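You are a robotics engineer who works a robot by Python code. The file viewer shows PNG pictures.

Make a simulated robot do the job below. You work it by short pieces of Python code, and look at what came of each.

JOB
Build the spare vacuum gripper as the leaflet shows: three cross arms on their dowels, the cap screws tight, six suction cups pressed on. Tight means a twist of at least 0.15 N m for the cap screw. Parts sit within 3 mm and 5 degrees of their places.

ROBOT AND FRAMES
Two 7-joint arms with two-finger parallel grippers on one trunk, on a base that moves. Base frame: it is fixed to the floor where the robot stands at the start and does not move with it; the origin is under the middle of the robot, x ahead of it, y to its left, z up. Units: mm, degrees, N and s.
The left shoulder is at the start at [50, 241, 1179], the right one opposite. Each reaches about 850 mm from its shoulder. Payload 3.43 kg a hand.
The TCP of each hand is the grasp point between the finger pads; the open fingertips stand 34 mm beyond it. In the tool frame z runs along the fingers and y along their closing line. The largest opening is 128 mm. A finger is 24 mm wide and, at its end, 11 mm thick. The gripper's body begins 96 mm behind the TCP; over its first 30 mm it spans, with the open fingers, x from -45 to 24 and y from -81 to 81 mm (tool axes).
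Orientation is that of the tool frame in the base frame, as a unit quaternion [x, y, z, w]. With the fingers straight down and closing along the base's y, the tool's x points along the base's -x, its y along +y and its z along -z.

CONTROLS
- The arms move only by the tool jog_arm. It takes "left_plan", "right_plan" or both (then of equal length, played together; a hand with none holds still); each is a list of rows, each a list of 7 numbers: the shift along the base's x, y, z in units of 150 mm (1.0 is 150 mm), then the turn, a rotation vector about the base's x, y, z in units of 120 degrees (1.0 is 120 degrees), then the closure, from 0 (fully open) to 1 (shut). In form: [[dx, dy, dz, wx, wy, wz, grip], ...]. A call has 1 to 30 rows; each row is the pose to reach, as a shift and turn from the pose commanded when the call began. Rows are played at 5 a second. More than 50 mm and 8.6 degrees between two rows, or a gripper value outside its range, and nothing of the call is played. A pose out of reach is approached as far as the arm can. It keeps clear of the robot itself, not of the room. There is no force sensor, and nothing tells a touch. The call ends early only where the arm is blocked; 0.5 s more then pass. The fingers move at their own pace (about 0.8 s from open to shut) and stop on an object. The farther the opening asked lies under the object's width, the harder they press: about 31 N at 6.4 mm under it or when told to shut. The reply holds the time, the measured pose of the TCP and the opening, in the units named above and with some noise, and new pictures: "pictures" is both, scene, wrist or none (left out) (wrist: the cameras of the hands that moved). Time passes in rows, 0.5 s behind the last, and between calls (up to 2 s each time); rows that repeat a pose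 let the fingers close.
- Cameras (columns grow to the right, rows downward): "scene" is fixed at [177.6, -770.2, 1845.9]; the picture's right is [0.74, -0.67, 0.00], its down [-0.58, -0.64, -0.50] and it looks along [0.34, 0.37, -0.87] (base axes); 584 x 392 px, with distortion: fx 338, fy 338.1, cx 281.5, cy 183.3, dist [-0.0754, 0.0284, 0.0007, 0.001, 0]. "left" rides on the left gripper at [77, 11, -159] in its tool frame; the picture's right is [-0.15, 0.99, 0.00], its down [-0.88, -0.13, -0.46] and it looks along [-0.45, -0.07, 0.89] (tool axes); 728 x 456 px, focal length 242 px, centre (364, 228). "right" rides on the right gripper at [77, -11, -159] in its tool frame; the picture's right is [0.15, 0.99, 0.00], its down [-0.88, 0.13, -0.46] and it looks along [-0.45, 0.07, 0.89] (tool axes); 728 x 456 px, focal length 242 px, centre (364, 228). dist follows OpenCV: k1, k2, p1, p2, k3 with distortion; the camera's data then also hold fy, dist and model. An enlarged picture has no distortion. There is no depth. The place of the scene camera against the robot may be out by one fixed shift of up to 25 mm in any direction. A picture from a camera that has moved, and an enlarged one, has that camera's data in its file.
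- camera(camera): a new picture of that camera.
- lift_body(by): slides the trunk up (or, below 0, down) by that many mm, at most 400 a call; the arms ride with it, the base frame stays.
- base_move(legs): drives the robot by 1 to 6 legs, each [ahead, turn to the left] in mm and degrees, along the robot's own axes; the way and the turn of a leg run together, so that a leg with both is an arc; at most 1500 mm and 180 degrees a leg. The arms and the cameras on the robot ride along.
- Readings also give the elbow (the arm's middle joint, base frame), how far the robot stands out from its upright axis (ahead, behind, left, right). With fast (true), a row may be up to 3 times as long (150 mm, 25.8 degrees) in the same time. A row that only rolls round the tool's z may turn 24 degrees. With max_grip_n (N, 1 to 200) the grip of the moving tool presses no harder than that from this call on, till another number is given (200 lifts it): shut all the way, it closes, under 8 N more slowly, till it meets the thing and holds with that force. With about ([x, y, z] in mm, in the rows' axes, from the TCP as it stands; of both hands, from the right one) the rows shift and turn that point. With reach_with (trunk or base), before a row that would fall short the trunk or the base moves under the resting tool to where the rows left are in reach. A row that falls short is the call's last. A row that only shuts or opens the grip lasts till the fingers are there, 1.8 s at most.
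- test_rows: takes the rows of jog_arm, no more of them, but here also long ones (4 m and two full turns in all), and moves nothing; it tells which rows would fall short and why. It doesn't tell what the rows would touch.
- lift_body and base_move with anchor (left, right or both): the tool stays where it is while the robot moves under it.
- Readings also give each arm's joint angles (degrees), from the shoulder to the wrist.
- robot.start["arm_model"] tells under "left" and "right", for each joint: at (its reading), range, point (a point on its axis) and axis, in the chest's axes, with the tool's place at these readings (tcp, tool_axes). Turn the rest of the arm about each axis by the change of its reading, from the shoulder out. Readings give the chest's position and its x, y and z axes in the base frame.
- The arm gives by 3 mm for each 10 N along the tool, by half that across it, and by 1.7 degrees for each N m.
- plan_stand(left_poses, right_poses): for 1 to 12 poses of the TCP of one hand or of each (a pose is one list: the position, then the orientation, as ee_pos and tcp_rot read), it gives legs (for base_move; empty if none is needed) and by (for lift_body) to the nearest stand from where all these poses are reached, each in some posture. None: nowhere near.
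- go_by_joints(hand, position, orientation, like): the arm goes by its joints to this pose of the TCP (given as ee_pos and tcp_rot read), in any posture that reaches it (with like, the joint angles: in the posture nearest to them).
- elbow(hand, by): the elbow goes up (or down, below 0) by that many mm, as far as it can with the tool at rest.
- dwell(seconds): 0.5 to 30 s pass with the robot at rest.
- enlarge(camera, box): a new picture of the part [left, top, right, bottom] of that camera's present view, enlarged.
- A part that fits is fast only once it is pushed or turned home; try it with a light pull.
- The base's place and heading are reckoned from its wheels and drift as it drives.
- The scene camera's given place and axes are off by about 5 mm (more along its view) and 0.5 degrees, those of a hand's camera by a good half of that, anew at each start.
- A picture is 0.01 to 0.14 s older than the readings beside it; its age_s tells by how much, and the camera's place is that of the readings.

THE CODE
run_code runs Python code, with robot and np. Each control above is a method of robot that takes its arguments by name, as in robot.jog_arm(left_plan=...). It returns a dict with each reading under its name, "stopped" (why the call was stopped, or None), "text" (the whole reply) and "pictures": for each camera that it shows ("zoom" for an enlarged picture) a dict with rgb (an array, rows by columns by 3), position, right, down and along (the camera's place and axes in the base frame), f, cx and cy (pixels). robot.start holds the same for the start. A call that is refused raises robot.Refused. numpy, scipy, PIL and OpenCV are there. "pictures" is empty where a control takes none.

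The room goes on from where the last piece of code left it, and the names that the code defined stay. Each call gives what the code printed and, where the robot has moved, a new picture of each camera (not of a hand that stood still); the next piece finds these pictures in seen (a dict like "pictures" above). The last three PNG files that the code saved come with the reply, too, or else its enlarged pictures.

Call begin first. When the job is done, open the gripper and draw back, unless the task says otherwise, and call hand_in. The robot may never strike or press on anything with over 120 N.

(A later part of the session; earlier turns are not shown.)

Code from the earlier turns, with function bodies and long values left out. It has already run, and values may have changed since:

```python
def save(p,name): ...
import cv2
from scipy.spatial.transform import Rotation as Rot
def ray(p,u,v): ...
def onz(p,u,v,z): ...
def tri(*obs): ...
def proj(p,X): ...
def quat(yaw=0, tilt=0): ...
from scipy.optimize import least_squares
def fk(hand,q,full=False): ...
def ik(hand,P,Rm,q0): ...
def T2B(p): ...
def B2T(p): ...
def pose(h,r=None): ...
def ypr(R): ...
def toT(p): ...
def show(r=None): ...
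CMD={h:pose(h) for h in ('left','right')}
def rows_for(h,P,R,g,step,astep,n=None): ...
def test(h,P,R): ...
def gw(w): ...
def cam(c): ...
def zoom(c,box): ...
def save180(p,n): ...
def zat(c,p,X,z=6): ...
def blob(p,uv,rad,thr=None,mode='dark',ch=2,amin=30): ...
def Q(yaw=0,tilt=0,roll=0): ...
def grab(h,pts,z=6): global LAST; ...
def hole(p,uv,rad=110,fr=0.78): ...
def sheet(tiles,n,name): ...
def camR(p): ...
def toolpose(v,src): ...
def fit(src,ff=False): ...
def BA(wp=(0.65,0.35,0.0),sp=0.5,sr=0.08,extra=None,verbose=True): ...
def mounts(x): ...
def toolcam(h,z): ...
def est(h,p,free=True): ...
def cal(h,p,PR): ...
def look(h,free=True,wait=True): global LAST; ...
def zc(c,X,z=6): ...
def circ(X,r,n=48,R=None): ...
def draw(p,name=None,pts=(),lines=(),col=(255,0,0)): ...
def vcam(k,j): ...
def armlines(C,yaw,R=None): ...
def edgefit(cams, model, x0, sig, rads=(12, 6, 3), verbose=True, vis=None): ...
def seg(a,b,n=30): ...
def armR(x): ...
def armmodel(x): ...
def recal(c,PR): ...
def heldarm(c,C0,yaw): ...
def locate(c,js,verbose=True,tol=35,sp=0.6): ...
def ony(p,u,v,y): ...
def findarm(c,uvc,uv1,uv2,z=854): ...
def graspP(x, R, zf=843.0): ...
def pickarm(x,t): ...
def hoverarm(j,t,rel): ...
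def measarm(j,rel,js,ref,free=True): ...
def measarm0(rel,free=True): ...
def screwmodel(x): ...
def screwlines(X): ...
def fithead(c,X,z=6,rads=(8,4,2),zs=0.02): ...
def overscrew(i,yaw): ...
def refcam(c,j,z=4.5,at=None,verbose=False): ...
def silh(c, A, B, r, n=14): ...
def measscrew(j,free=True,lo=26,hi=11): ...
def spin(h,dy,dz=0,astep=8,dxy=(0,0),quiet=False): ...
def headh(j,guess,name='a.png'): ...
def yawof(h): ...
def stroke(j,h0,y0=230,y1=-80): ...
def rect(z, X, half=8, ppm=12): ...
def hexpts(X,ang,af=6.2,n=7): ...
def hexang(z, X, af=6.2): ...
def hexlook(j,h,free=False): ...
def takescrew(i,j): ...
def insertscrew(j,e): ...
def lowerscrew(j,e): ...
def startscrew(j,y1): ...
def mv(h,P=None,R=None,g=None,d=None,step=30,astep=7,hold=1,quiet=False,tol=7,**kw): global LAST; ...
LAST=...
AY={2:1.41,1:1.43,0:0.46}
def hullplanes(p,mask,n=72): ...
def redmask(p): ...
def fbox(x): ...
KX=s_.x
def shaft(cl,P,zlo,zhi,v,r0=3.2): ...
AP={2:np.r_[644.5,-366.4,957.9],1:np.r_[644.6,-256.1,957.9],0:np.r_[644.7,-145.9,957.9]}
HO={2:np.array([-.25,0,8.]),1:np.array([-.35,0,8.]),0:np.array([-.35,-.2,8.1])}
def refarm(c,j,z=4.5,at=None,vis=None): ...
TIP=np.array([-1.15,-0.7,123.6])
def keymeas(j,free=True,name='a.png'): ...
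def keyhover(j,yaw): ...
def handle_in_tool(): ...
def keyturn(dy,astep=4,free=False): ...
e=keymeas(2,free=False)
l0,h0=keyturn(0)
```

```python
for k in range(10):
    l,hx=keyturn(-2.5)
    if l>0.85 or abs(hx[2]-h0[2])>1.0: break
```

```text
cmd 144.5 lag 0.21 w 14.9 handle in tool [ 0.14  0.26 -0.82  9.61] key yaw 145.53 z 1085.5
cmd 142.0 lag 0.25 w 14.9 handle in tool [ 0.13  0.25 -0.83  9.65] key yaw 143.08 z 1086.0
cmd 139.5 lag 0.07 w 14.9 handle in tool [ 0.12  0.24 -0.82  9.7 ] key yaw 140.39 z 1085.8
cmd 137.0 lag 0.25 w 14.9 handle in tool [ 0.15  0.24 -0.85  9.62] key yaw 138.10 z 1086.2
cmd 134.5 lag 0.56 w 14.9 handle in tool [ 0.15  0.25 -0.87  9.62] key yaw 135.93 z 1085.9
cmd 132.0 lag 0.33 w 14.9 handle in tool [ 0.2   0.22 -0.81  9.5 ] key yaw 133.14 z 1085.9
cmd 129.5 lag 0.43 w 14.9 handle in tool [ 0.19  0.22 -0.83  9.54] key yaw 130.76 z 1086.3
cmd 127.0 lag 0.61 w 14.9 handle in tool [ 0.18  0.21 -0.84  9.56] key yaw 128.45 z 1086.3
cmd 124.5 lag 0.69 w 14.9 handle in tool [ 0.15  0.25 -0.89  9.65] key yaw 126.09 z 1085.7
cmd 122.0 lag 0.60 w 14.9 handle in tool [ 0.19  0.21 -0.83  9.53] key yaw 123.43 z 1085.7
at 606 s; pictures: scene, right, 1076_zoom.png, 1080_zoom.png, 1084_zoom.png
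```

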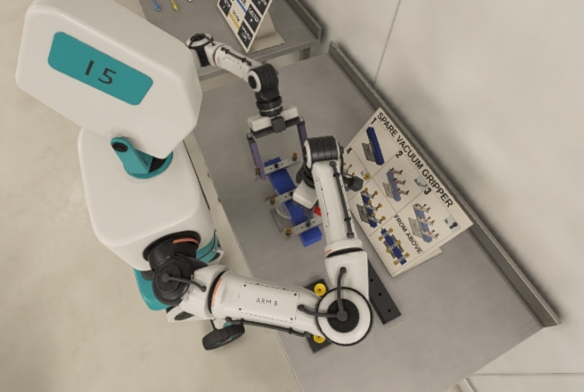

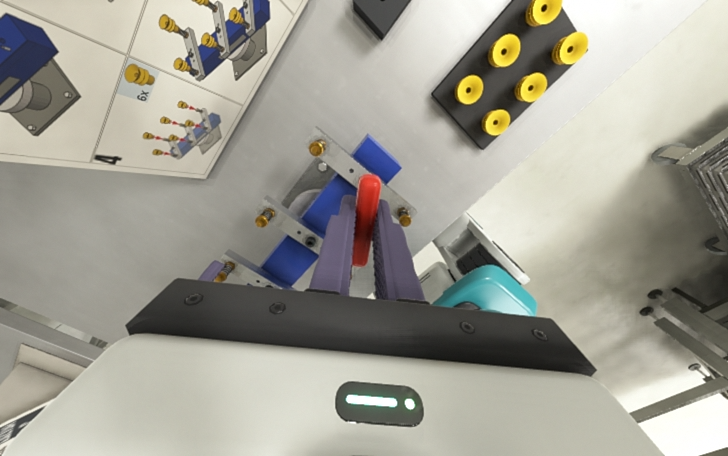

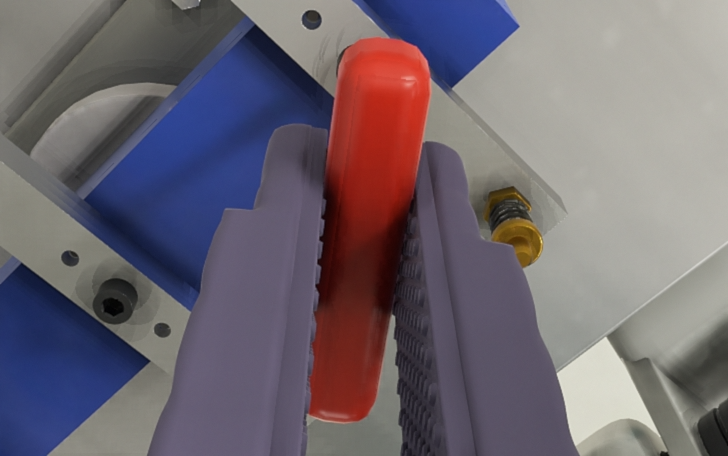

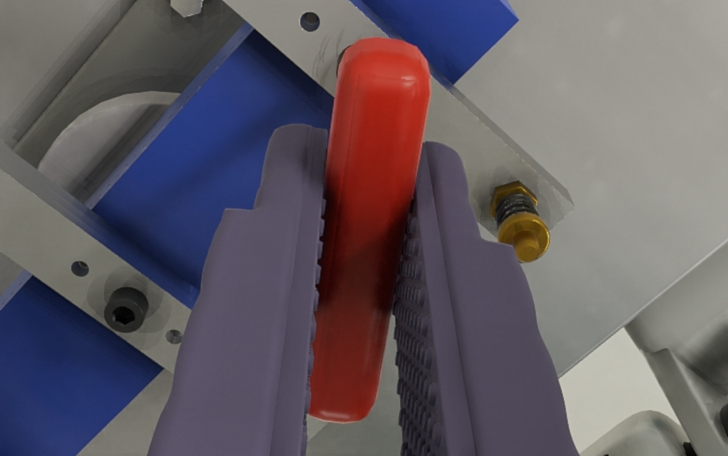

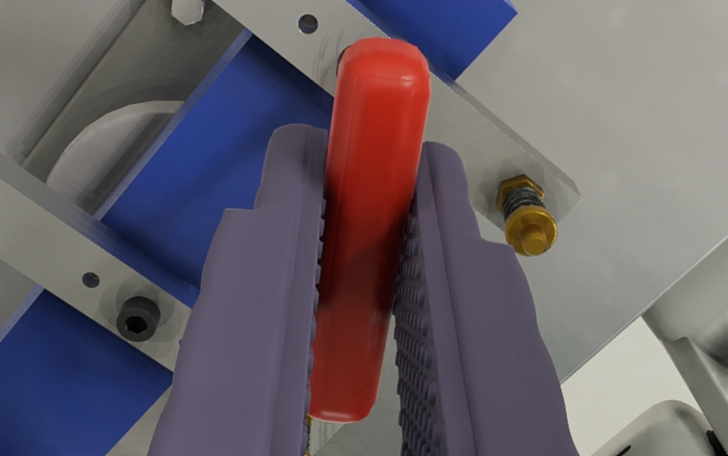

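```python
L=[]
for k in range(6):
    l,hx=keyturn(-2.5);L.append(l)
    if (len(L)>1 and np.mean(L[-2:])>0.85) or abs(hx[2]-h0[2])>0.8: break
print('back');keyturn(2.0);keyturn(1.5)
save(look('left'),'a.png')
```

```text
cmd 119.5 lag 0.47 w 14.9 handle in tool [ 0.19  0.2  -0.84  9.57] key yaw 120.81 z 1085.7
cmd 117.0 lag 0.17 w 14.9 handle in tool [ 0.17  0.19 -0.84  9.59] key yaw 118.01 z 1086.1
cmd 114.5 lag 0.41 w 14.9 handle in tool [ 0.17  0.19 -0.89  9.58] key yaw 115.80 z 1085.6
cmd 112.0 lag 0.66 w 14.9 handle in tool [ 0.15  0.23 -1.05  9.55] key yaw 113.72 z 1085.9
cmd 109.5 lag 0.52 w 14.9 handle in tool [ 0.14  0.22 -1.04  9.62] key yaw 111.07 z 1086.1
cmd 107.0 lag 0.70 w 14.9 handle in tool [ 0.11  0.21 -1.06  9.67] key yaw 108.76 z 1086.0
back
cmd 109.0 lag -0.35 w 14.9 handle in tool [ 0.13  0.2  -0.92  9.63] key yaw 109.57 z 1086.0
cmd 110.5 lag -0.14 w 14.9 handle in tool [ 0.18  0.21 -0.86  9.55] key yaw 111.22 z 1086.0
at 615 s; pictures: scene, right, a.png
```

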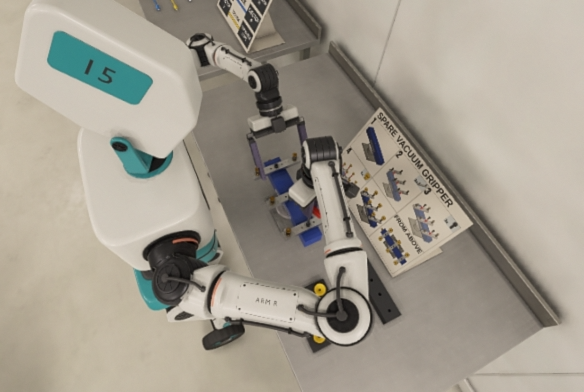

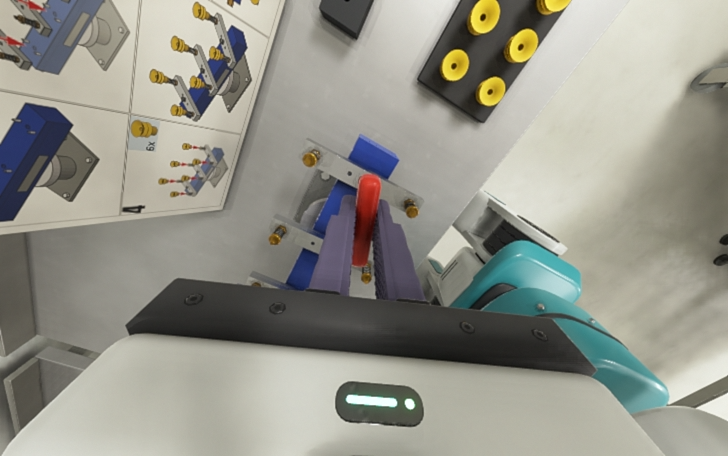

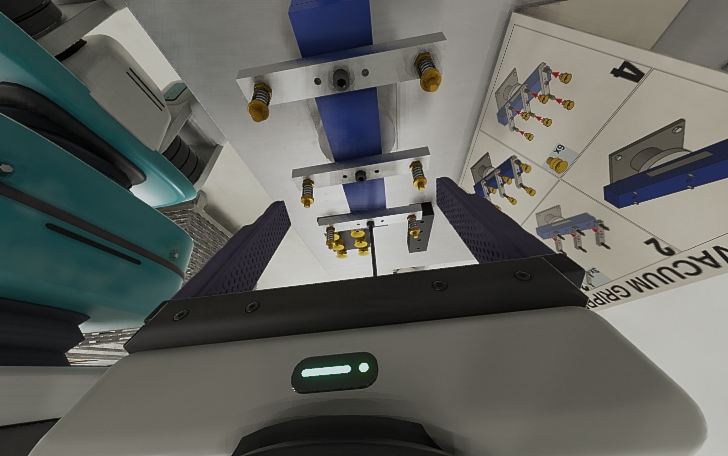

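```python
keyturn(-3.5)
L=[]
for k in range(8):
    l,hx=keyturn(-3);L.append(l)
    if (len(L)>1 and np.mean(L[-2:])>0.9) or abs(hx[2]-h0[2])>0.8: break
save(look('left',wait=False),'a.png')
```

```text
cmd 107.0 lag 0.26 w 14.9 handle in tool [ 0.12  0.2  -0.91  9.69] key yaw 108.16 z 1085.5
cmd 104.0 lag 0.76 w 14.9 handle in tool [ 0.15  0.19 -0.91  9.65] key yaw 105.68 z 1085.9
cmd 101.0 lag 0.86 w 14.9 handle in tool [ 0.13  0.18 -0.97  9.69] key yaw 102.83 z 1085.9
cmd 98.0 lag 0.85 w 14.9 handle in tool [ 0.13  0.17 -0.96  9.67] key yaw 99.81 z 1085.4
cmd 95.0 lag 0.51 w 14.9 handle in tool [ 0.14  0.17 -0.99  9.59] key yaw 96.49 z 1085.7
cmd 92.0 lag 0.84 w 15.0 handle in tool [ 0.17  0.16 -1.03  9.53] key yaw 93.87 z 1086.3
cmd 89.0 lag 0.65 w 15.0 handle in tool [ 0.18  0.17 -1.06  9.5 ] key yaw 90.71 z 1085.7
cmd 86.0 lag 0.81 w 15.0 handle in tool [ 0.15  0.16 -1.09  9.56] key yaw 87.90 z 1085.7
cmd 83.0 lag 1.00 w 15.0 handle in tool [ 0.17  0.14 -1.07  9.51] key yaw 85.07 z 1086.0
at 624 s; pictures: scene, right, a.png
```

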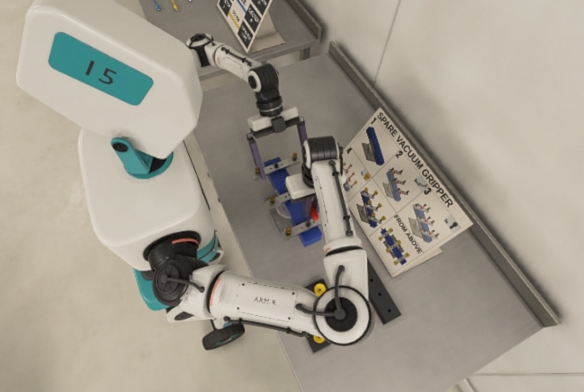

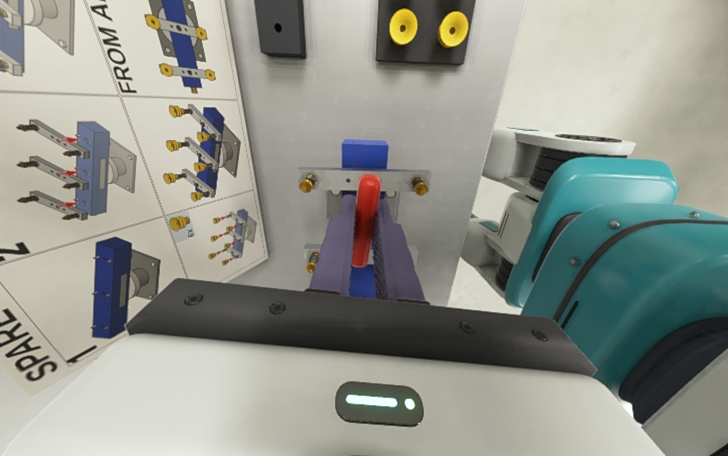

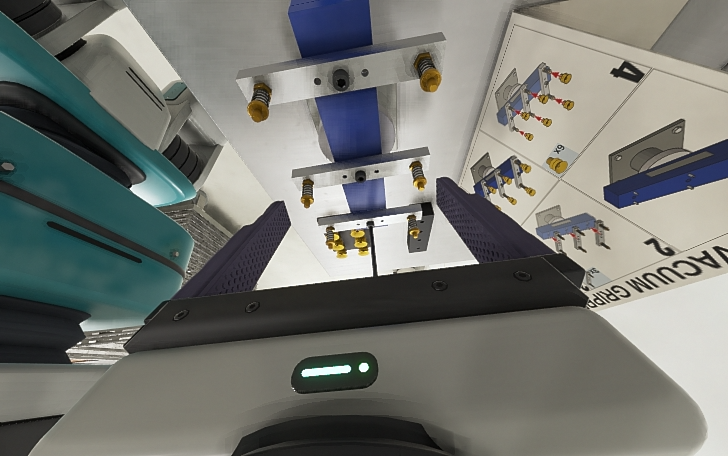

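```python
keyturn(3.0)
mv('right',d=[0,0,14],step=1.5)
mv('right',d=[0,0,30],step=10);print(handle_in_tool())
mv('left',[645,-85,1062],Q(-90,32),quiet=True)
mv('right',[AP[1][0],AP[1][1],1125],quiet=True)
e=keyhover(1,165)
```

```text
cmd 86.0 lag 0.00 w 14.9 handle in tool [ 0.14  0.14 -0.8   9.49] key yaw 86.80 z 1085.9
right [ 643.25 -368.42 1095.7 ] [85.93 -0.13  0.22] err [-0.12 -1.12 -0.8 ] w 14.9 q [113.  41. -94. 114. 110. -94. -13.]
right [ 642.18 -367.41 1130.3 ] [85.93 -0.03  0.16] err [-1.19 -0.11  3.8 ] w 14.9 q [116.  40. -92. 111. 114. -96. -14.]
[ 0.38  0.1  -0.78  9.16]
right [ 644.78 -257.49 1092.7 ] [164.85   0.11   0.03] err [-0.4  -0.42  0.2 ] w 14.9 q [105.  21. -85. 104. 106. -97. -81.]
dr [1.28 0.38 0.03] dl [ 0.22 -0.07  0.7 ] head [-0.42  0.12  8.  ] | tip-head (right cam) [-1.62 -0.45  2.98]  u (left cam) -1.35 width 6.34 yaw [164.88   0.11   0.03]
at 636 s; pictures: scene, right, left, a.png
```

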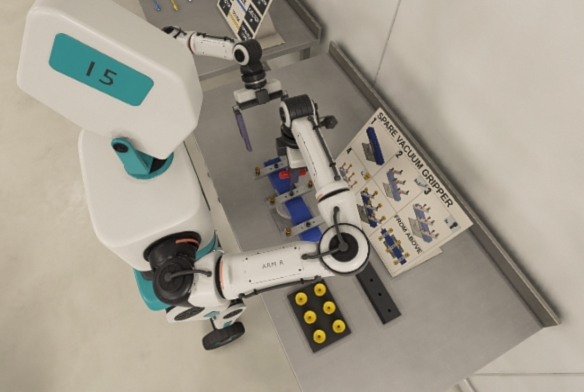

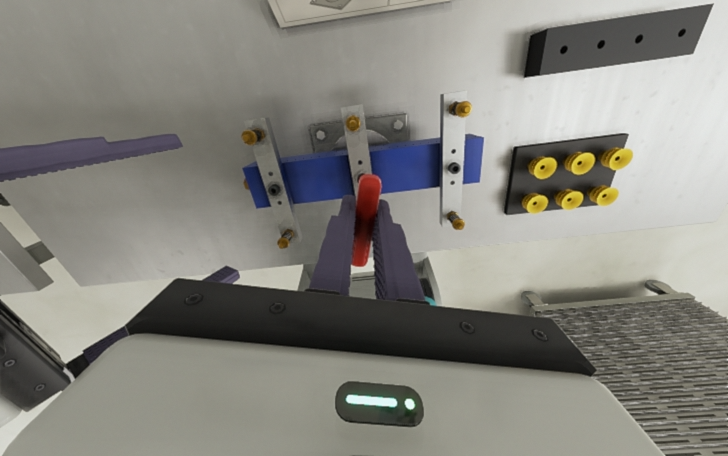

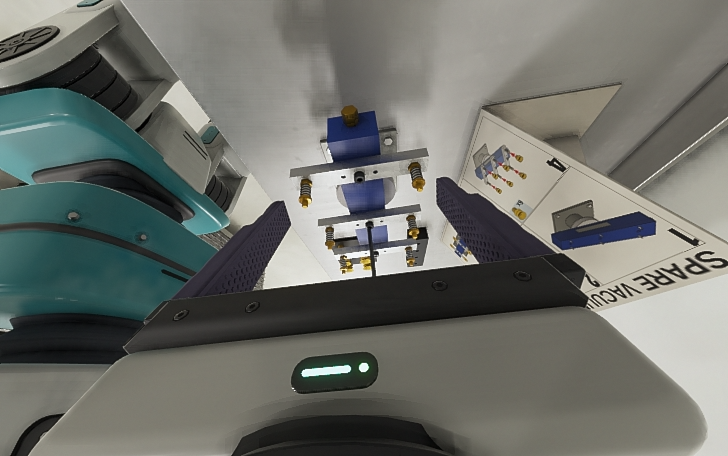

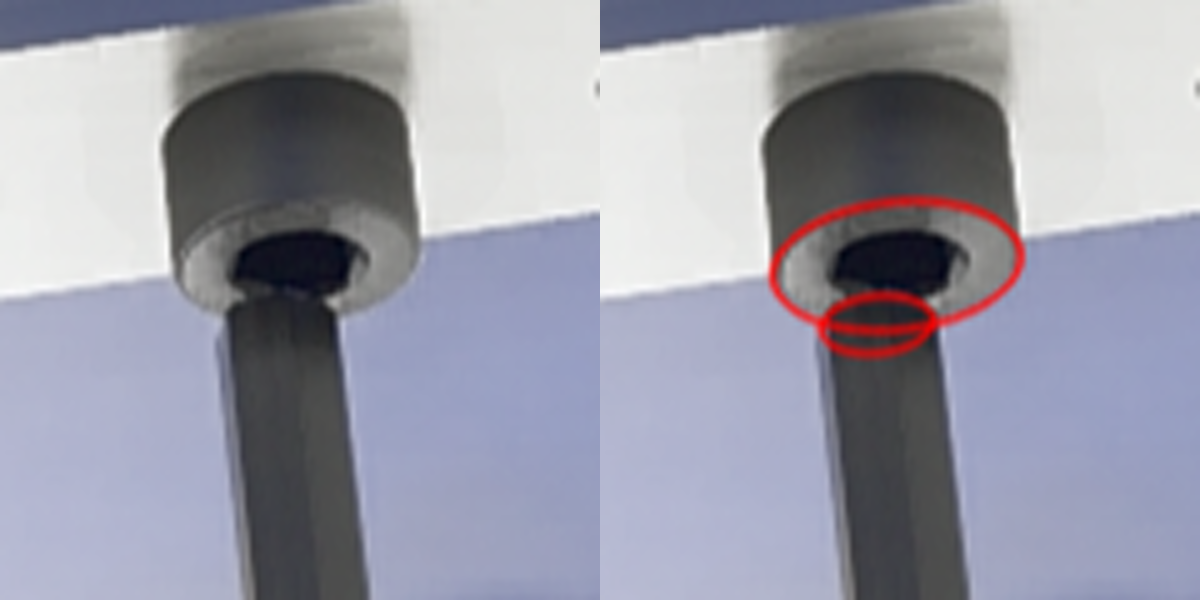

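```python
def keyin(j,e,vt=0.2):
    for it in range(3):
        if abs(e[0])<0.55 and abs(e[1]-vt)<0.7: break
        mv('right',d=[-e[0]*.8,-(e[1]-vt)*.8,2.5-e[2]],step=2,quiet=True);e=keymeas(j)
    else:
        if not(abs(e[0])<0.7 and abs(e[1]-vt)<0.8): return e
    mv('right',d=[-e[0]*.3,-(e[1]-vt)*.3,-4-e[2]],step=0.8)
    e=keymeas(j,free=False);print(e,CMD['right'][0]);return e
e=keyin(1,e)
```

```text
dr [ 1.55  0.15 -0.01] dl [ 0.2  -0.03  0.72] head [-0.4   0.19  8.  ] | tip-head (right cam) [-1.23  0.54  2.3 ]  u (left cam) -0.95 width 6.35 yaw [164.91   0.12   0.02]
dr [1.1  0.04 0.14] dl [ 0.23 -0.07  0.7 ] head [-0.39  0.1   8.  ] | tip-head (right cam) [-0.25 -0.01  3.05]  u (left cam) -0.02 width 6.34 yaw [164.91   0.09   0.03]
right [ 646.11 -256.74 1085.6 ] [164.85   0.14  -0.08] err [-0.92  0.02  0.44] w 14.9 q [104.  21. -85. 104. 105. -96. -81.]
dr [1.28 0.37 0.07] dl [ 0.21 -0.07  0.73] head [-0.39  0.21  8.  ] | tip-head (right cam) [-0.24  0.63 -3.13]  u (left cam) -0.02 width 6.38 yaw [164.82   0.15  -0.01]
[-0.02  0.63 -3.13] [ 647.03 -256.76 1085.16]
at 640 s; pictures: scene, right, a.png
```

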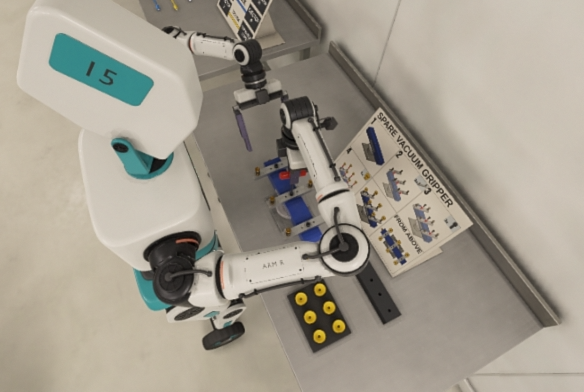

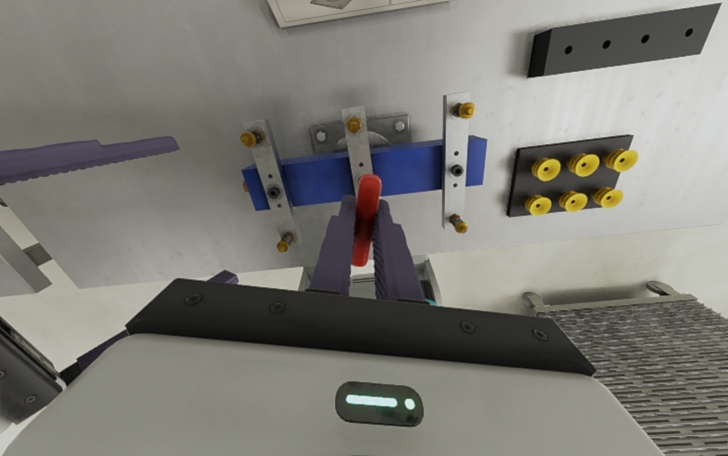

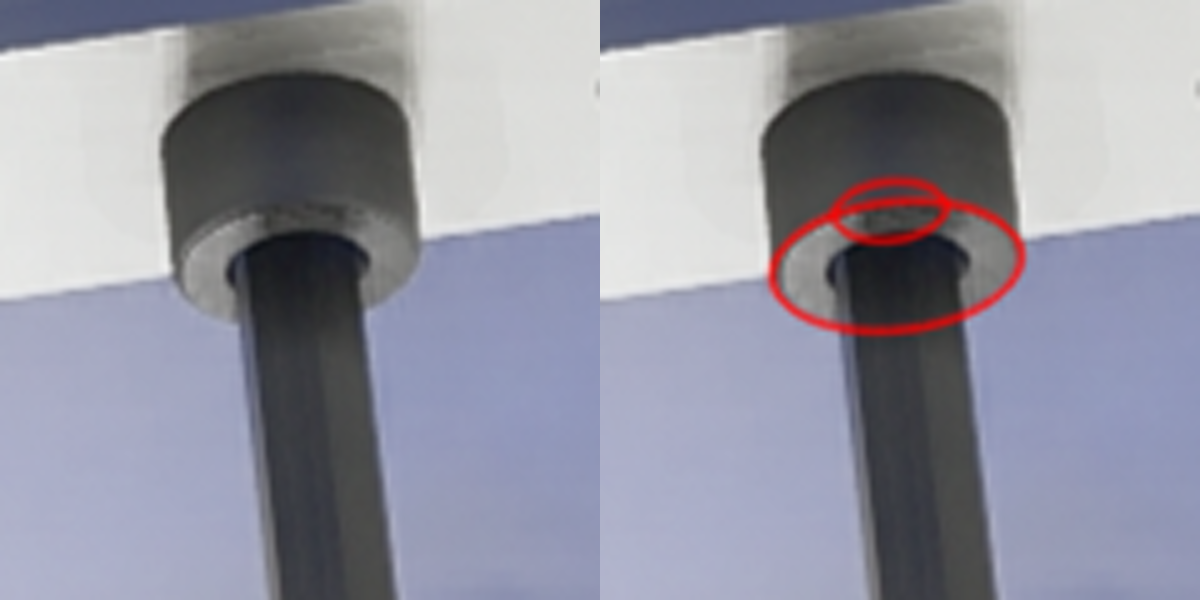

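```python
def tighten(nmax=22,step=5,target=0.8):
    l0,h0=keyturn(0);L=[]
    for k in range(nmax):
        l,hx=keyturn(-step);L.append(l)
        if (len(L)>2 and np.mean(L[-3:])>target) or abs(hx[2]-h0[2])>0.8: return True
    return False
mv('right',d=[0,0,-2],step=0.8)
print(tighten(20));save(look('left',wait=False),'a.png')
```

```text
right [ 646.49 -256.62 1085.1 ] [164.96   0.22   0.07] err [-0.54  0.15  1.94] w 14.9 q [104.  21. -85. 103. 105. -96. -81.]
cmd 165.0 lag -0.11 w 14.9 handle in tool [ 0.17  0.18 -0.77  9.4 ] key yaw 165.67 z 1085.4
cmd 160.0 lag 0.19 w 14.9 handle in tool [ 0.13  0.2  -0.8   9.43] key yaw 160.99 z 1086.0
cmd 155.0 lag 0.15 w 14.9 handle in tool [ 0.15  0.24 -0.88  9.3 ] key yaw 156.03 z 1086.3
cmd 150.0 lag 0.22 w 14.9 handle in tool [ 0.15  0.24 -0.9   9.32] key yaw 151.12 z 1085.7
cmd 145.0 lag 0.42 w 14.9 handle in tool [ 0.13  0.23 -0.92  9.42] key yaw 146.34 z 1085.8
cmd 140.0 lag 0.33 w 14.9 handle in tool [ 0.12  0.21 -0.91  9.42] key yaw 141.24 z 1085.7
cmd 135.0 lag 0.28 w 14.9 handle in tool [ 0.12  0.21 -0.91  9.43] key yaw 136.20 z 1086.2
cmd 130.0 lag 0.29 w 14.9 handle in tool [ 0.08  0.2  -0.9   9.56] key yaw 131.19 z 1085.6
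cmd 125.0 lag 0.64 w 14.9 handle in tool [ 0.05  0.2  -0.91  9.64] key yaw 126.55 z 1086.1
cmd 120.0 lag 0.68 w 14.9 handle in tool [ 0.07  0.17 -0.84  9.58] key yaw 121.52 z 1086.6
cmd 115.0 lag 0.31 w 14.9 handle in tool [ 0.06  0.18 -0.82  9.63] key yaw 116.13 z 1084.7
cmd 110.0 lag 0.64 w 14.9 handle in tool [ 0.05  0.18 -0.83  9.65] key yaw 111.46 z 1085.1
cmd 105.0 lag 0.49 w 14.9 handle in tool [ 0.03  0.17 -0.84  9.69] key yaw 106.33 z 1085.1
cmd 100.0 lag 0.66 w 14.9 handle in tool [ 0.06  0.15 -0.88  9.6 ] key yaw 101.54 z 1085.5
cmd 95.0 lag 0.69 w 14.9 handle in tool [ 0.05  0.14 -0.86  9.59] key yaw 96.55 z 1085.2
cmd 90.0 lag 1.07 w 14.9 handle in tool [ 0.08  0.15 -0.92  9.54] key yaw 91.99 z 1085.1
True
at 661 s; pictures: scene, right, a.png
```

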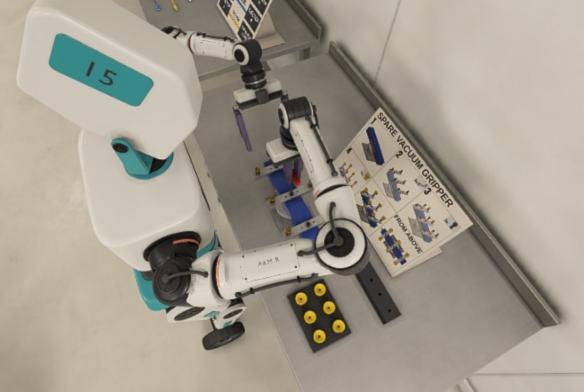

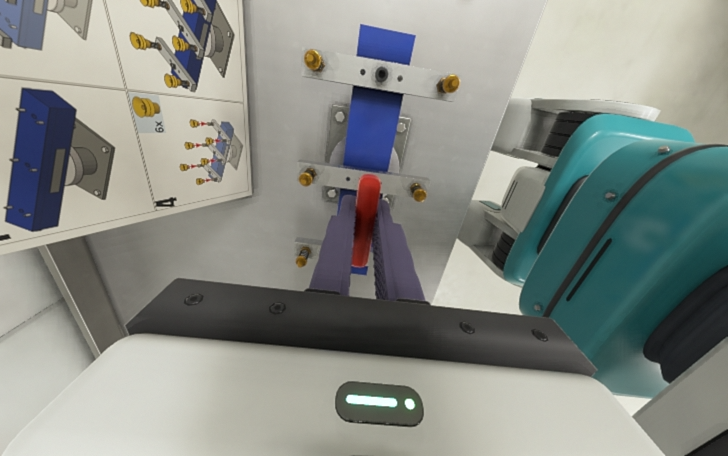

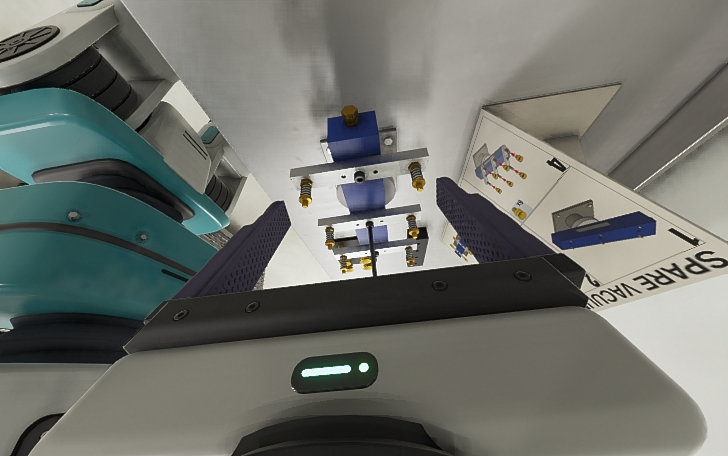

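```python
keyturn(3.0)
mv('right',d=[0,0,14],step=1.5)
mv('right',d=[0,0,30],step=10)
mv('left',[645,25,1062],Q(-90,32),quiet=True)
mv('right',[AP[0][0],AP[0][1],1125],quiet=True)
e=keyhover(0,177)
e=keyin(0,e)
```

```text
cmd 93.0 lag -0.19 w 14.9 handle in tool [ 0.04  0.15 -0.85  9.62] key yaw 93.66 z 1085.4
right [ 644.59 -256.92 1097.4 ] [92.83 -0.14 -0.18] err [-0.87  0.05  0.24] w 14.9 q [111.  21. -91. 103. 110. -92. -10.]
right [ 643.84 -256.54 1126.9 ] [92.83 -0.21 -0.27] err [-1.63  0.43 -0.26] w 14.9 q [113.  20. -89. 101. 113. -95. -11.]
right [ 646.22 -146.91 1092.4 ] [176.64   0.23   0.04] err [ 0.75 -0.05 -0.2 ] w 14.9 q [103.   1. -84.  86. 103. -97. -90.]
dr [1.75 0.23 0.06] dl [ 0.64  0.18 -0.61] head [-0.31 -0.58  8.1 ] | tip-head (right cam) [-1.53 -0.45  3.12]  u (left cam) -1.2 width 5.83 yaw [176.85   0.15   0.01]
dr [1.31 0.05 0.08] dl [ 0.65  0.19 -0.61] head [-0.33 -0.53  8.1 ] | tip-head (right cam) [-1.14  0.45  3.02]  u (left cam) -0.76 width 5.83 yaw [176.87   0.14   0.03]
dr [0.83 0.77 0.12] dl [ 0.64  0.18 -0.61] head [-0.28 -0.6   8.1 ] | tip-head (right cam) [-0.21  0.06  2.07]  u (left cam) 0.11 width 5.85 yaw [176.86   0.13   0.  ]
right [ 646.66 -145.71 1085.3 ] [176.64   0.25  -0.07] err [-0.33  0.78 -0.09] w 14.9 q [103.   1. -84.  86. 102. -96. -90.]
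dr [1.38 0.52 0.  ] dl [ 0.71  0.16 -0.63] head [-0.28 -0.4   8.1 ] | tip-head (right cam) [-0.27  0.94 -3.82]  u (left cam) 0.09 width 5.84 yaw [176.69   0.2   -0.01]
[ 0.09  0.94 -3.82] [ 646.99 -146.5  1085.39]
at 676 s; pictures: scene, right, left, a.png
```

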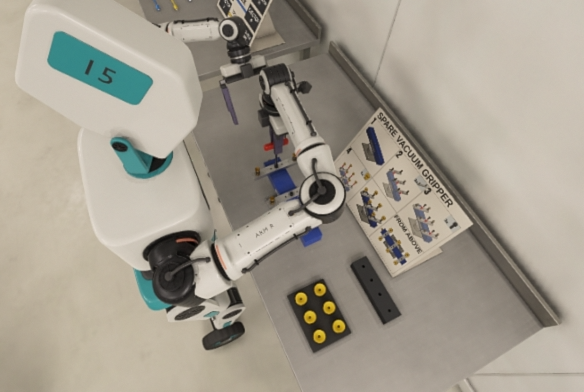

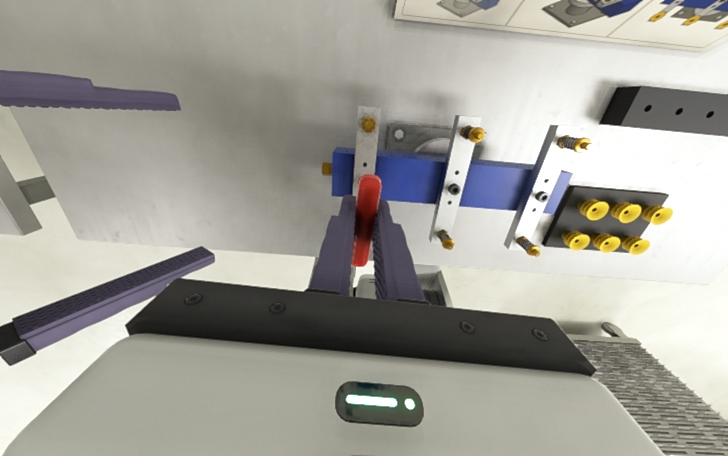

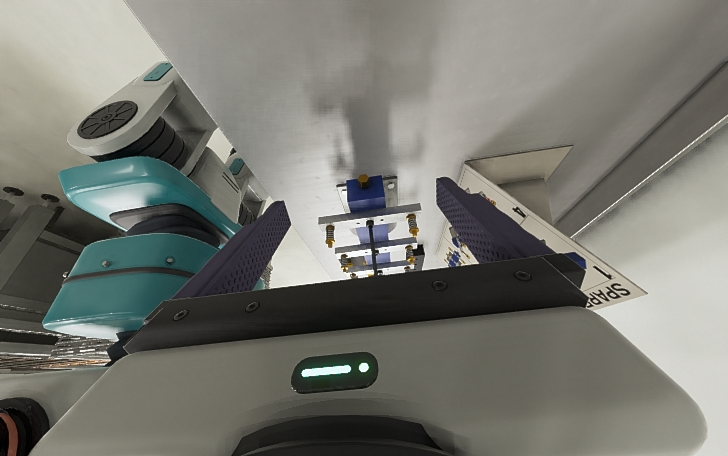

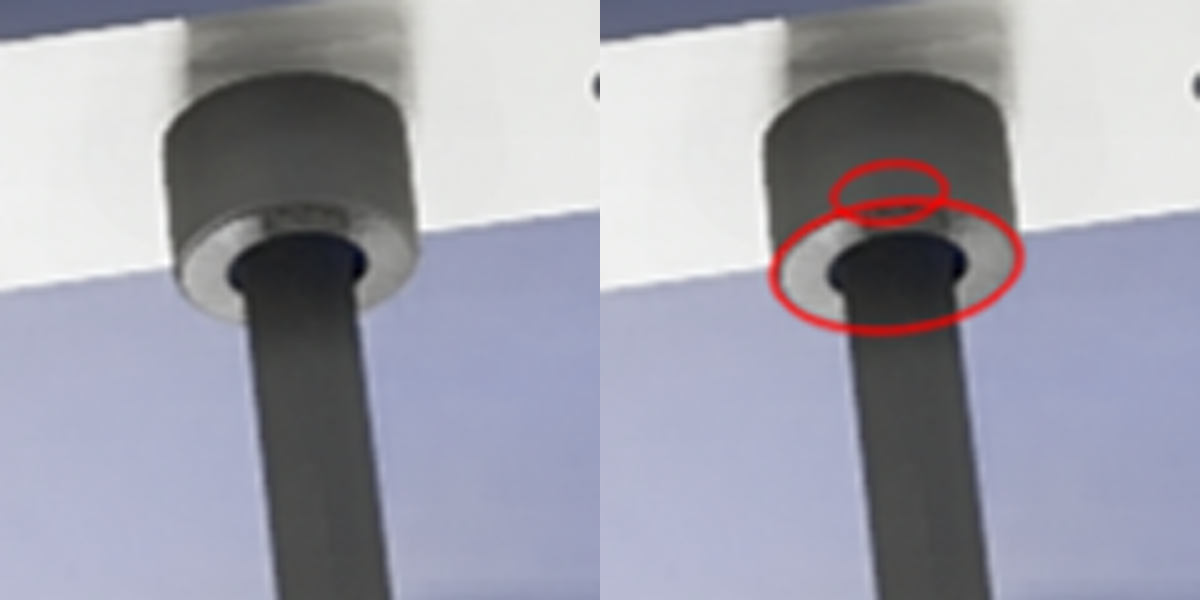

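```python
mv('right',d=[-0.4,0,-2.2],step=0.8)
print(tighten(36));save(look('left',wait=False),'a.png')
```

```text
right [ 646.51 -145.56 1085.3 ] [176.64   0.11   0.02] err [-0.09  0.94  2.11] w 14.9 q [103.   1. -84.  86. 102. -96. -90.]
cmd 177.0 lag -0.31 w 14.9 handle in tool [ 0.13  0.22 -0.71  9.4 ] key yaw 177.41 z 1085.8
cmd 172.0 lag 0.17 w 14.9 handle in tool [ 0.22  0.22 -0.83  9.17] key yaw 172.99 z 1086.7
cmd 167.0 lag -0.09 w 14.9 handle in tool [ 0.2   0.24 -0.87  9.18] key yaw 167.78 z 1086.5
cmd 162.0 lag 0.11 w 14.9 handle in tool [ 0.17  0.25 -0.91  9.27] key yaw 163.02 z 1085.9
cmd 157.0 lag 0.02 w 14.9 handle in tool [ 0.15  0.25 -0.94  9.36] key yaw 157.96 z 1086.7
cmd 152.0 lag 0.07 w 14.9 handle in tool [ 0.11  0.22 -0.85  9.49] key yaw 152.92 z 1087.0
cmd 147.0 lag 0.06 w 14.9 handle in tool [ 0.08  0.24 -0.86  9.56] key yaw 147.92 z 1086.9
cmd 142.0 lag -0.20 w 14.9 handle in tool [ 0.08  0.2  -0.82  9.56] key yaw 142.61 z 1086.5
cmd 137.0 lag 0.12 w 14.9 handle in tool [ 0.06  0.2  -0.81  9.61] key yaw 137.93 z 1085.9
cmd 132.0 lag 0.14 w 14.9 handle in tool [ 0.04  0.2  -0.79  9.65] key yaw 132.93 z 1085.9
cmd 127.0 lag -0.14 w 14.9 handle in tool [ 0.    0.18 -0.79  9.76] key yaw 127.65 z 1086.3
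cmd 122.0 lag -0.02 w 14.9 handle in tool [ 0.05  0.17 -0.74  9.72] key yaw 122.72 z 1086.5
cmd 117.0 lag 0.27 w 14.9 handle in tool [ 0.07  0.16 -0.69  9.69] key yaw 117.96 z 1086.3
cmd 112.0 lag 0.07 w 14.9 handle in tool [ 0.05  0.15 -0.65  9.71] key yaw 112.72 z 1086.2
cmd 107.0 lag -0.10 w 14.9 handle in tool [ 0.05  0.14 -0.64  9.7 ] key yaw 107.54 z 1086.1
cmd 102.0 lag 0.12 w 14.9 handle in tool [ 0.1   0.15 -0.66  9.59] key yaw 102.78 z 1085.9
cmd 97.0 lag 0.04 w 14.9 handle in tool [ 0.11  0.15 -0.67  9.56] key yaw 97.70 z 1086.4
cmd 92.0 lag -0.06 w 14.9 handle in tool [ 0.06  0.14 -0.69  9.63] key yaw 92.63 z 1085.7
cmd 87.0 lag 0.06 w 14.9 handle in tool [ 0.05  0.13 -0.69  9.65] key yaw 87.75 z 1086.4
cmd 82.0 lag -0.16 w 14.9 handle in tool [ 0.06  0.12 -0.68  9.61] key yaw 82.52 z 1086.3
cmd 77.0 lag 0.12 w 14.9 handle in tool [ 0.04  0.12 -0.73  9.6 ] key yaw 77.85 z 1086.4
cmd 72.0 lag 0.33 w 14.9 handle in tool [ 0.03  0.13 -0.73  9.62] key yaw 73.06 z 1086.4
cmd 67.0 lag 0.08 w 14.9 handle in tool [ 0.03  0.13 -0.72  9.63] key yaw 67.80 z 1085.7
cmd 62.0 lag 0.04 w 14.9 handle in tool [ 0.01  0.13 -0.73  9.66] key yaw 62.77 z 1086.1
cmd 57.0 lag 0.05 w 14.9 handle in tool [-0.07  0.12 -0.77  9.79] key yaw 57.83 z 1086.5
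cmd 52.0 lag 0.28 w 14.9 handle in tool [-0.03  0.15 -0.73  9.77] key yaw 53.01 z 1085.4
cmd 47.0 lag 0.12 w 14.9 handle in tool [-0.09  0.19 -0.72  9.87] key yaw 47.84 z 1086.0
cmd 42.0 lag -0.13 w 14.9 handle in tool [-0.09  0.19 -0.74  9.86] key yaw 42.61 z 1085.7
cmd 37.0 lag 0.06 w 14.9 handle in tool [-0.08  0.18 -0.76  9.85] key yaw 37.82 z 1085.7
cmd 32.0 lag -0.12 w 14.9 handle in tool [-0.13  0.19 -0.7   9.95] key yaw 32.57 z 1086.2
cmd 27.0 lag 0.13 w 14.9 handle in tool [-0.18  0.23 -0.67 10.07] key yaw 27.81 z 1085.2
cmd 22.0 lag -0.08 w 14.9 handle in tool [-0.18  0.22 -0.66 10.05] key yaw 22.59 z 1085.4
cmd 17.0 lag 0.28 w 14.9 handle in tool [-0.2   0.25 -0.64 10.09] key yaw 17.92 z 1085.6
cmd 12.0 lag 0.22 w 14.9 handle in tool [-0.18  0.24 -0.56 10.04] key yaw 12.78 z 1085.7
cmd 7.0 lag 0.19 w 14.9 handle in tool [-0.17  0.24 -0.62 10.04] key yaw 7.81 z 1086.0
cmd 2.0 lag 0.43 w 14.9 handle in tool [-0.16  0.23 -0.62  9.97] key yaw 3.05 z 1085.6
cmd -3.0 lag 0.87 w 15.0 handle in tool [-0.08  0.19 -0.94  9.88] key yaw -1.19 z 1085.0
False
at 725 s; pictures: scene, right, a.png
```

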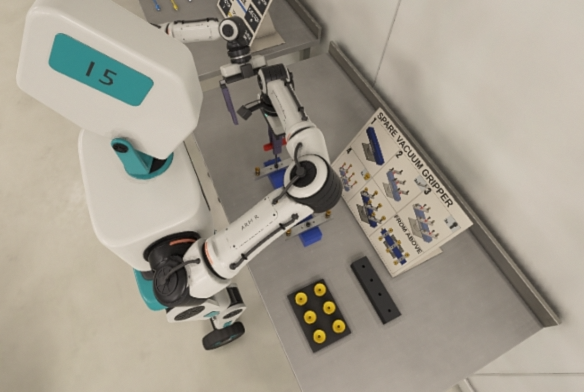

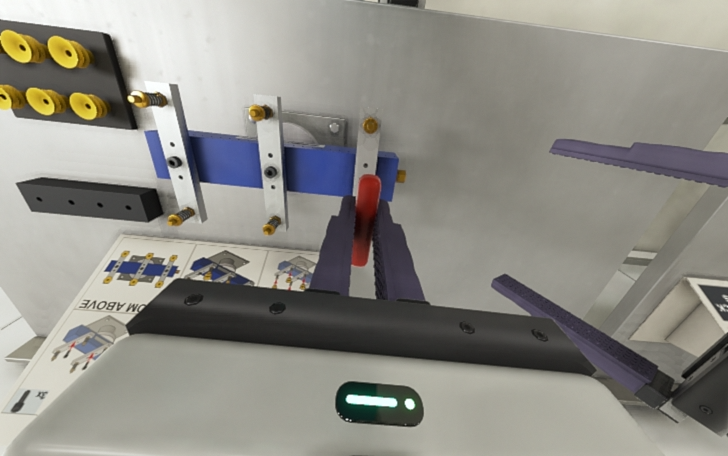

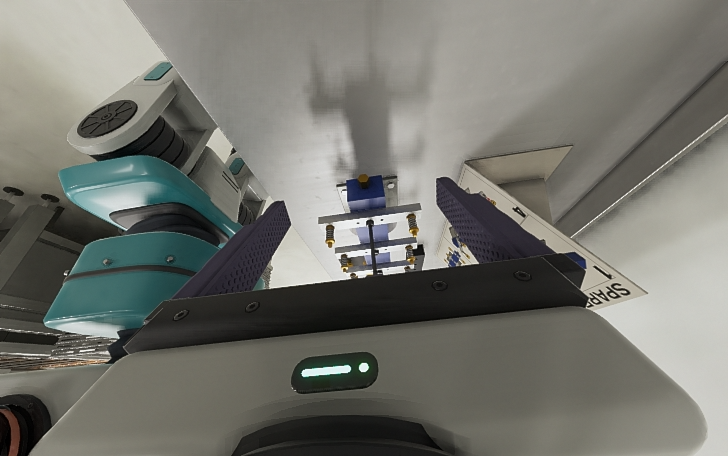

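```python
show();print(B2T(LAST['right_elbow']))
e=keymeas(0,free=False)
for k in range(5):
    l,hx=keyturn(-2)
    if l>1.2 or abs(hx[2]+0.7)>0.9: break
```

```text
left [ 646.36   26.82 1063.2 ] [-90.14  32.14  -0.14] w 127.9 q [ 73.  74. -60. 114. 116. -83. -50.]
right [ 642.56 -144.43 1084.7 ] [-2.19 -0.05 -0.36] w 15.0 q [ 117.   -0. -100.   86.  118.  -83.   84.]
[ 585.32 -436.84 1349.8 ]
dr [-0.64  1.08 -0.05] dl [ 0.7  -0.15 -0.89] head [-0.2   0.25  8.1 ] | tip-head (right cam) [ 0.37 -1.05 -4.6 ]  u (left cam) -0.24 width 5.88 yaw [-2.14 -0.02 -0.34]
cmd -5.0 lag 1.61 w 15.2 handle in tool [-0.03  0.13 -1.55  9.73] key yaw -1.84 z 1085.6
at 727 s; pictures: scene, a.png
```

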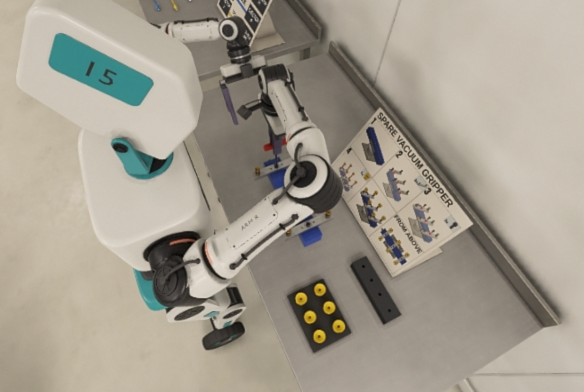

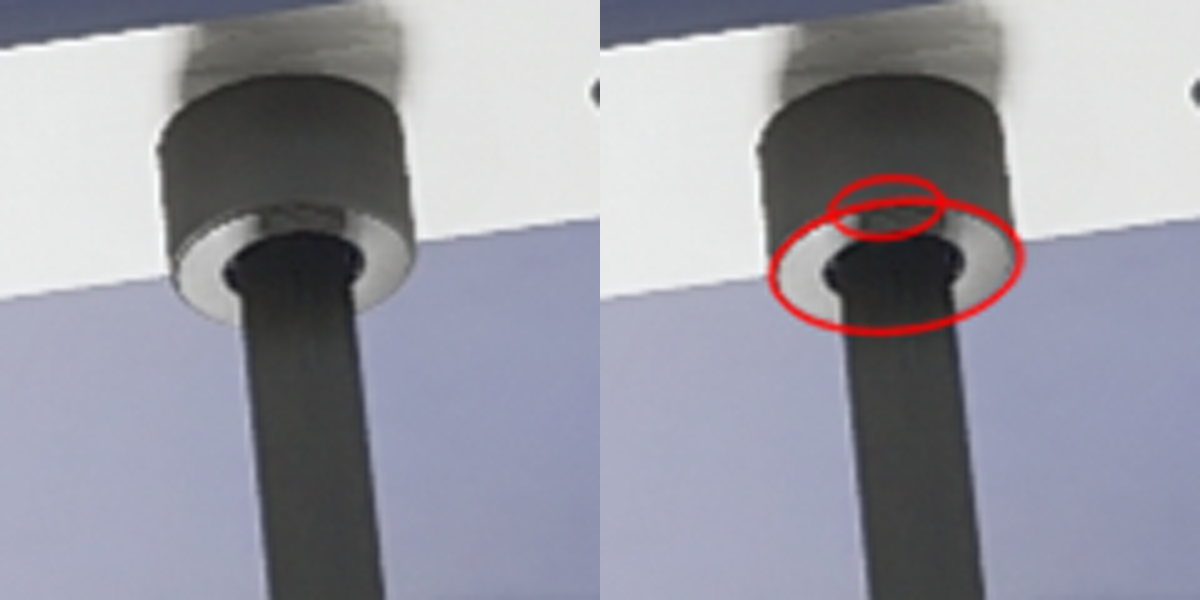

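```python
keyturn(5.0)
mv('right',d=[0,0,14],step=1.5)
mv('right',d=[0,0,40],step=10)
mv('right',[660,-560,1150],Q(0),quiet=True)
HV={0:[],1:[],2:[]}
for j in (0,1,2):
    mv('left',[645,AP[j][1]+150,1048],Q(-90,50),quiet=True)
    c=look('left');HV[j].append(zc(c,AP[j]+[0,0,2],6))
for j in (2,1,0):
    mv('left',[645+77,AP[j][1]-11,1045],Q(0),quiet=True)
    c=look('left');HV[j].append(zc(c,AP[j]+[0,0,4],6))
sheet([cv2.resize(cv2.getRectSubPix(np.asarray(HV[j][k]['rgb']).astype('uint8'),(260,150),tuple(proj(HV[j][k],AP[j]))),None,fx=2,fy=2,interpolation=cv2.INTER_CUBIC) for k in (0,1) for j in (0,1,2)],3,'a.png')
```

```text
cmd 0.0 lag 0.00 w 15.0 handle in tool [-0.2   0.22 -0.76  9.92] key yaw 0.76 z 1085.6
right [ 642.43 -144.37 1096.6 ] [ 0.01  0.02 -0.11] err [-1.9   0.67 -0.59] w 15.0 q [118.   0. -98.  86. 118. -85.  82.]
right [ 644.14 -144.12 1136.6 ] [ 0.03  0.02 -0.11] err [-0.19  0.91 -0.59] w 15.0 q [121.  -0. -96.  82. 121. -89.  80.]
left [ 719.23 -370.28 1043.7 ] [-3.45  1.63 -1.79] err [-2.77  7.12 -1.3 ] w 127.9 q [ 96. -17. -85.  53.  92. -94.  68.]
time: 743.3
left_ee_pos: [567.6, -576.4, 1043.7]
left_tcp_rot: [0.188, 0.982, -0.018, 0.011]
left_gripper_width: 127.9
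left_joint angles: [96.5, -17.3, -84.6, 53.3, 92.1, -94.3, 67.5]
left_elbow: [537.1, -269.7, 1246.5]
left hand out of reach, approached as far as the arm can: row 15 (row 15: the ar
Traceback (most recent call last):
  File "code87", line 11, in <module>
    mv('left',[645+77,AP[j][1]-11,1045],Q(0),quiet=True)
    ~~^^^^^^^^^^^^^^^^^^^^^^^^^^^^^^^^^^^^^^^^^^^^^^^^^^
  File "code68", line 21, in mv
    print(r['text'][:300]);raise RuntimeError('halt: '+str(r['stopped']))
                           ^^^^^^^^^^^^^^^^^^^^^^^^^^^^^^^^^^^^^^^^^^^^^^
RuntimeError: halt: None
at 743 s; pictures: scene, right, left, 1487_zoom.png, 1491_zoom.png, 1495_zoom.png
```

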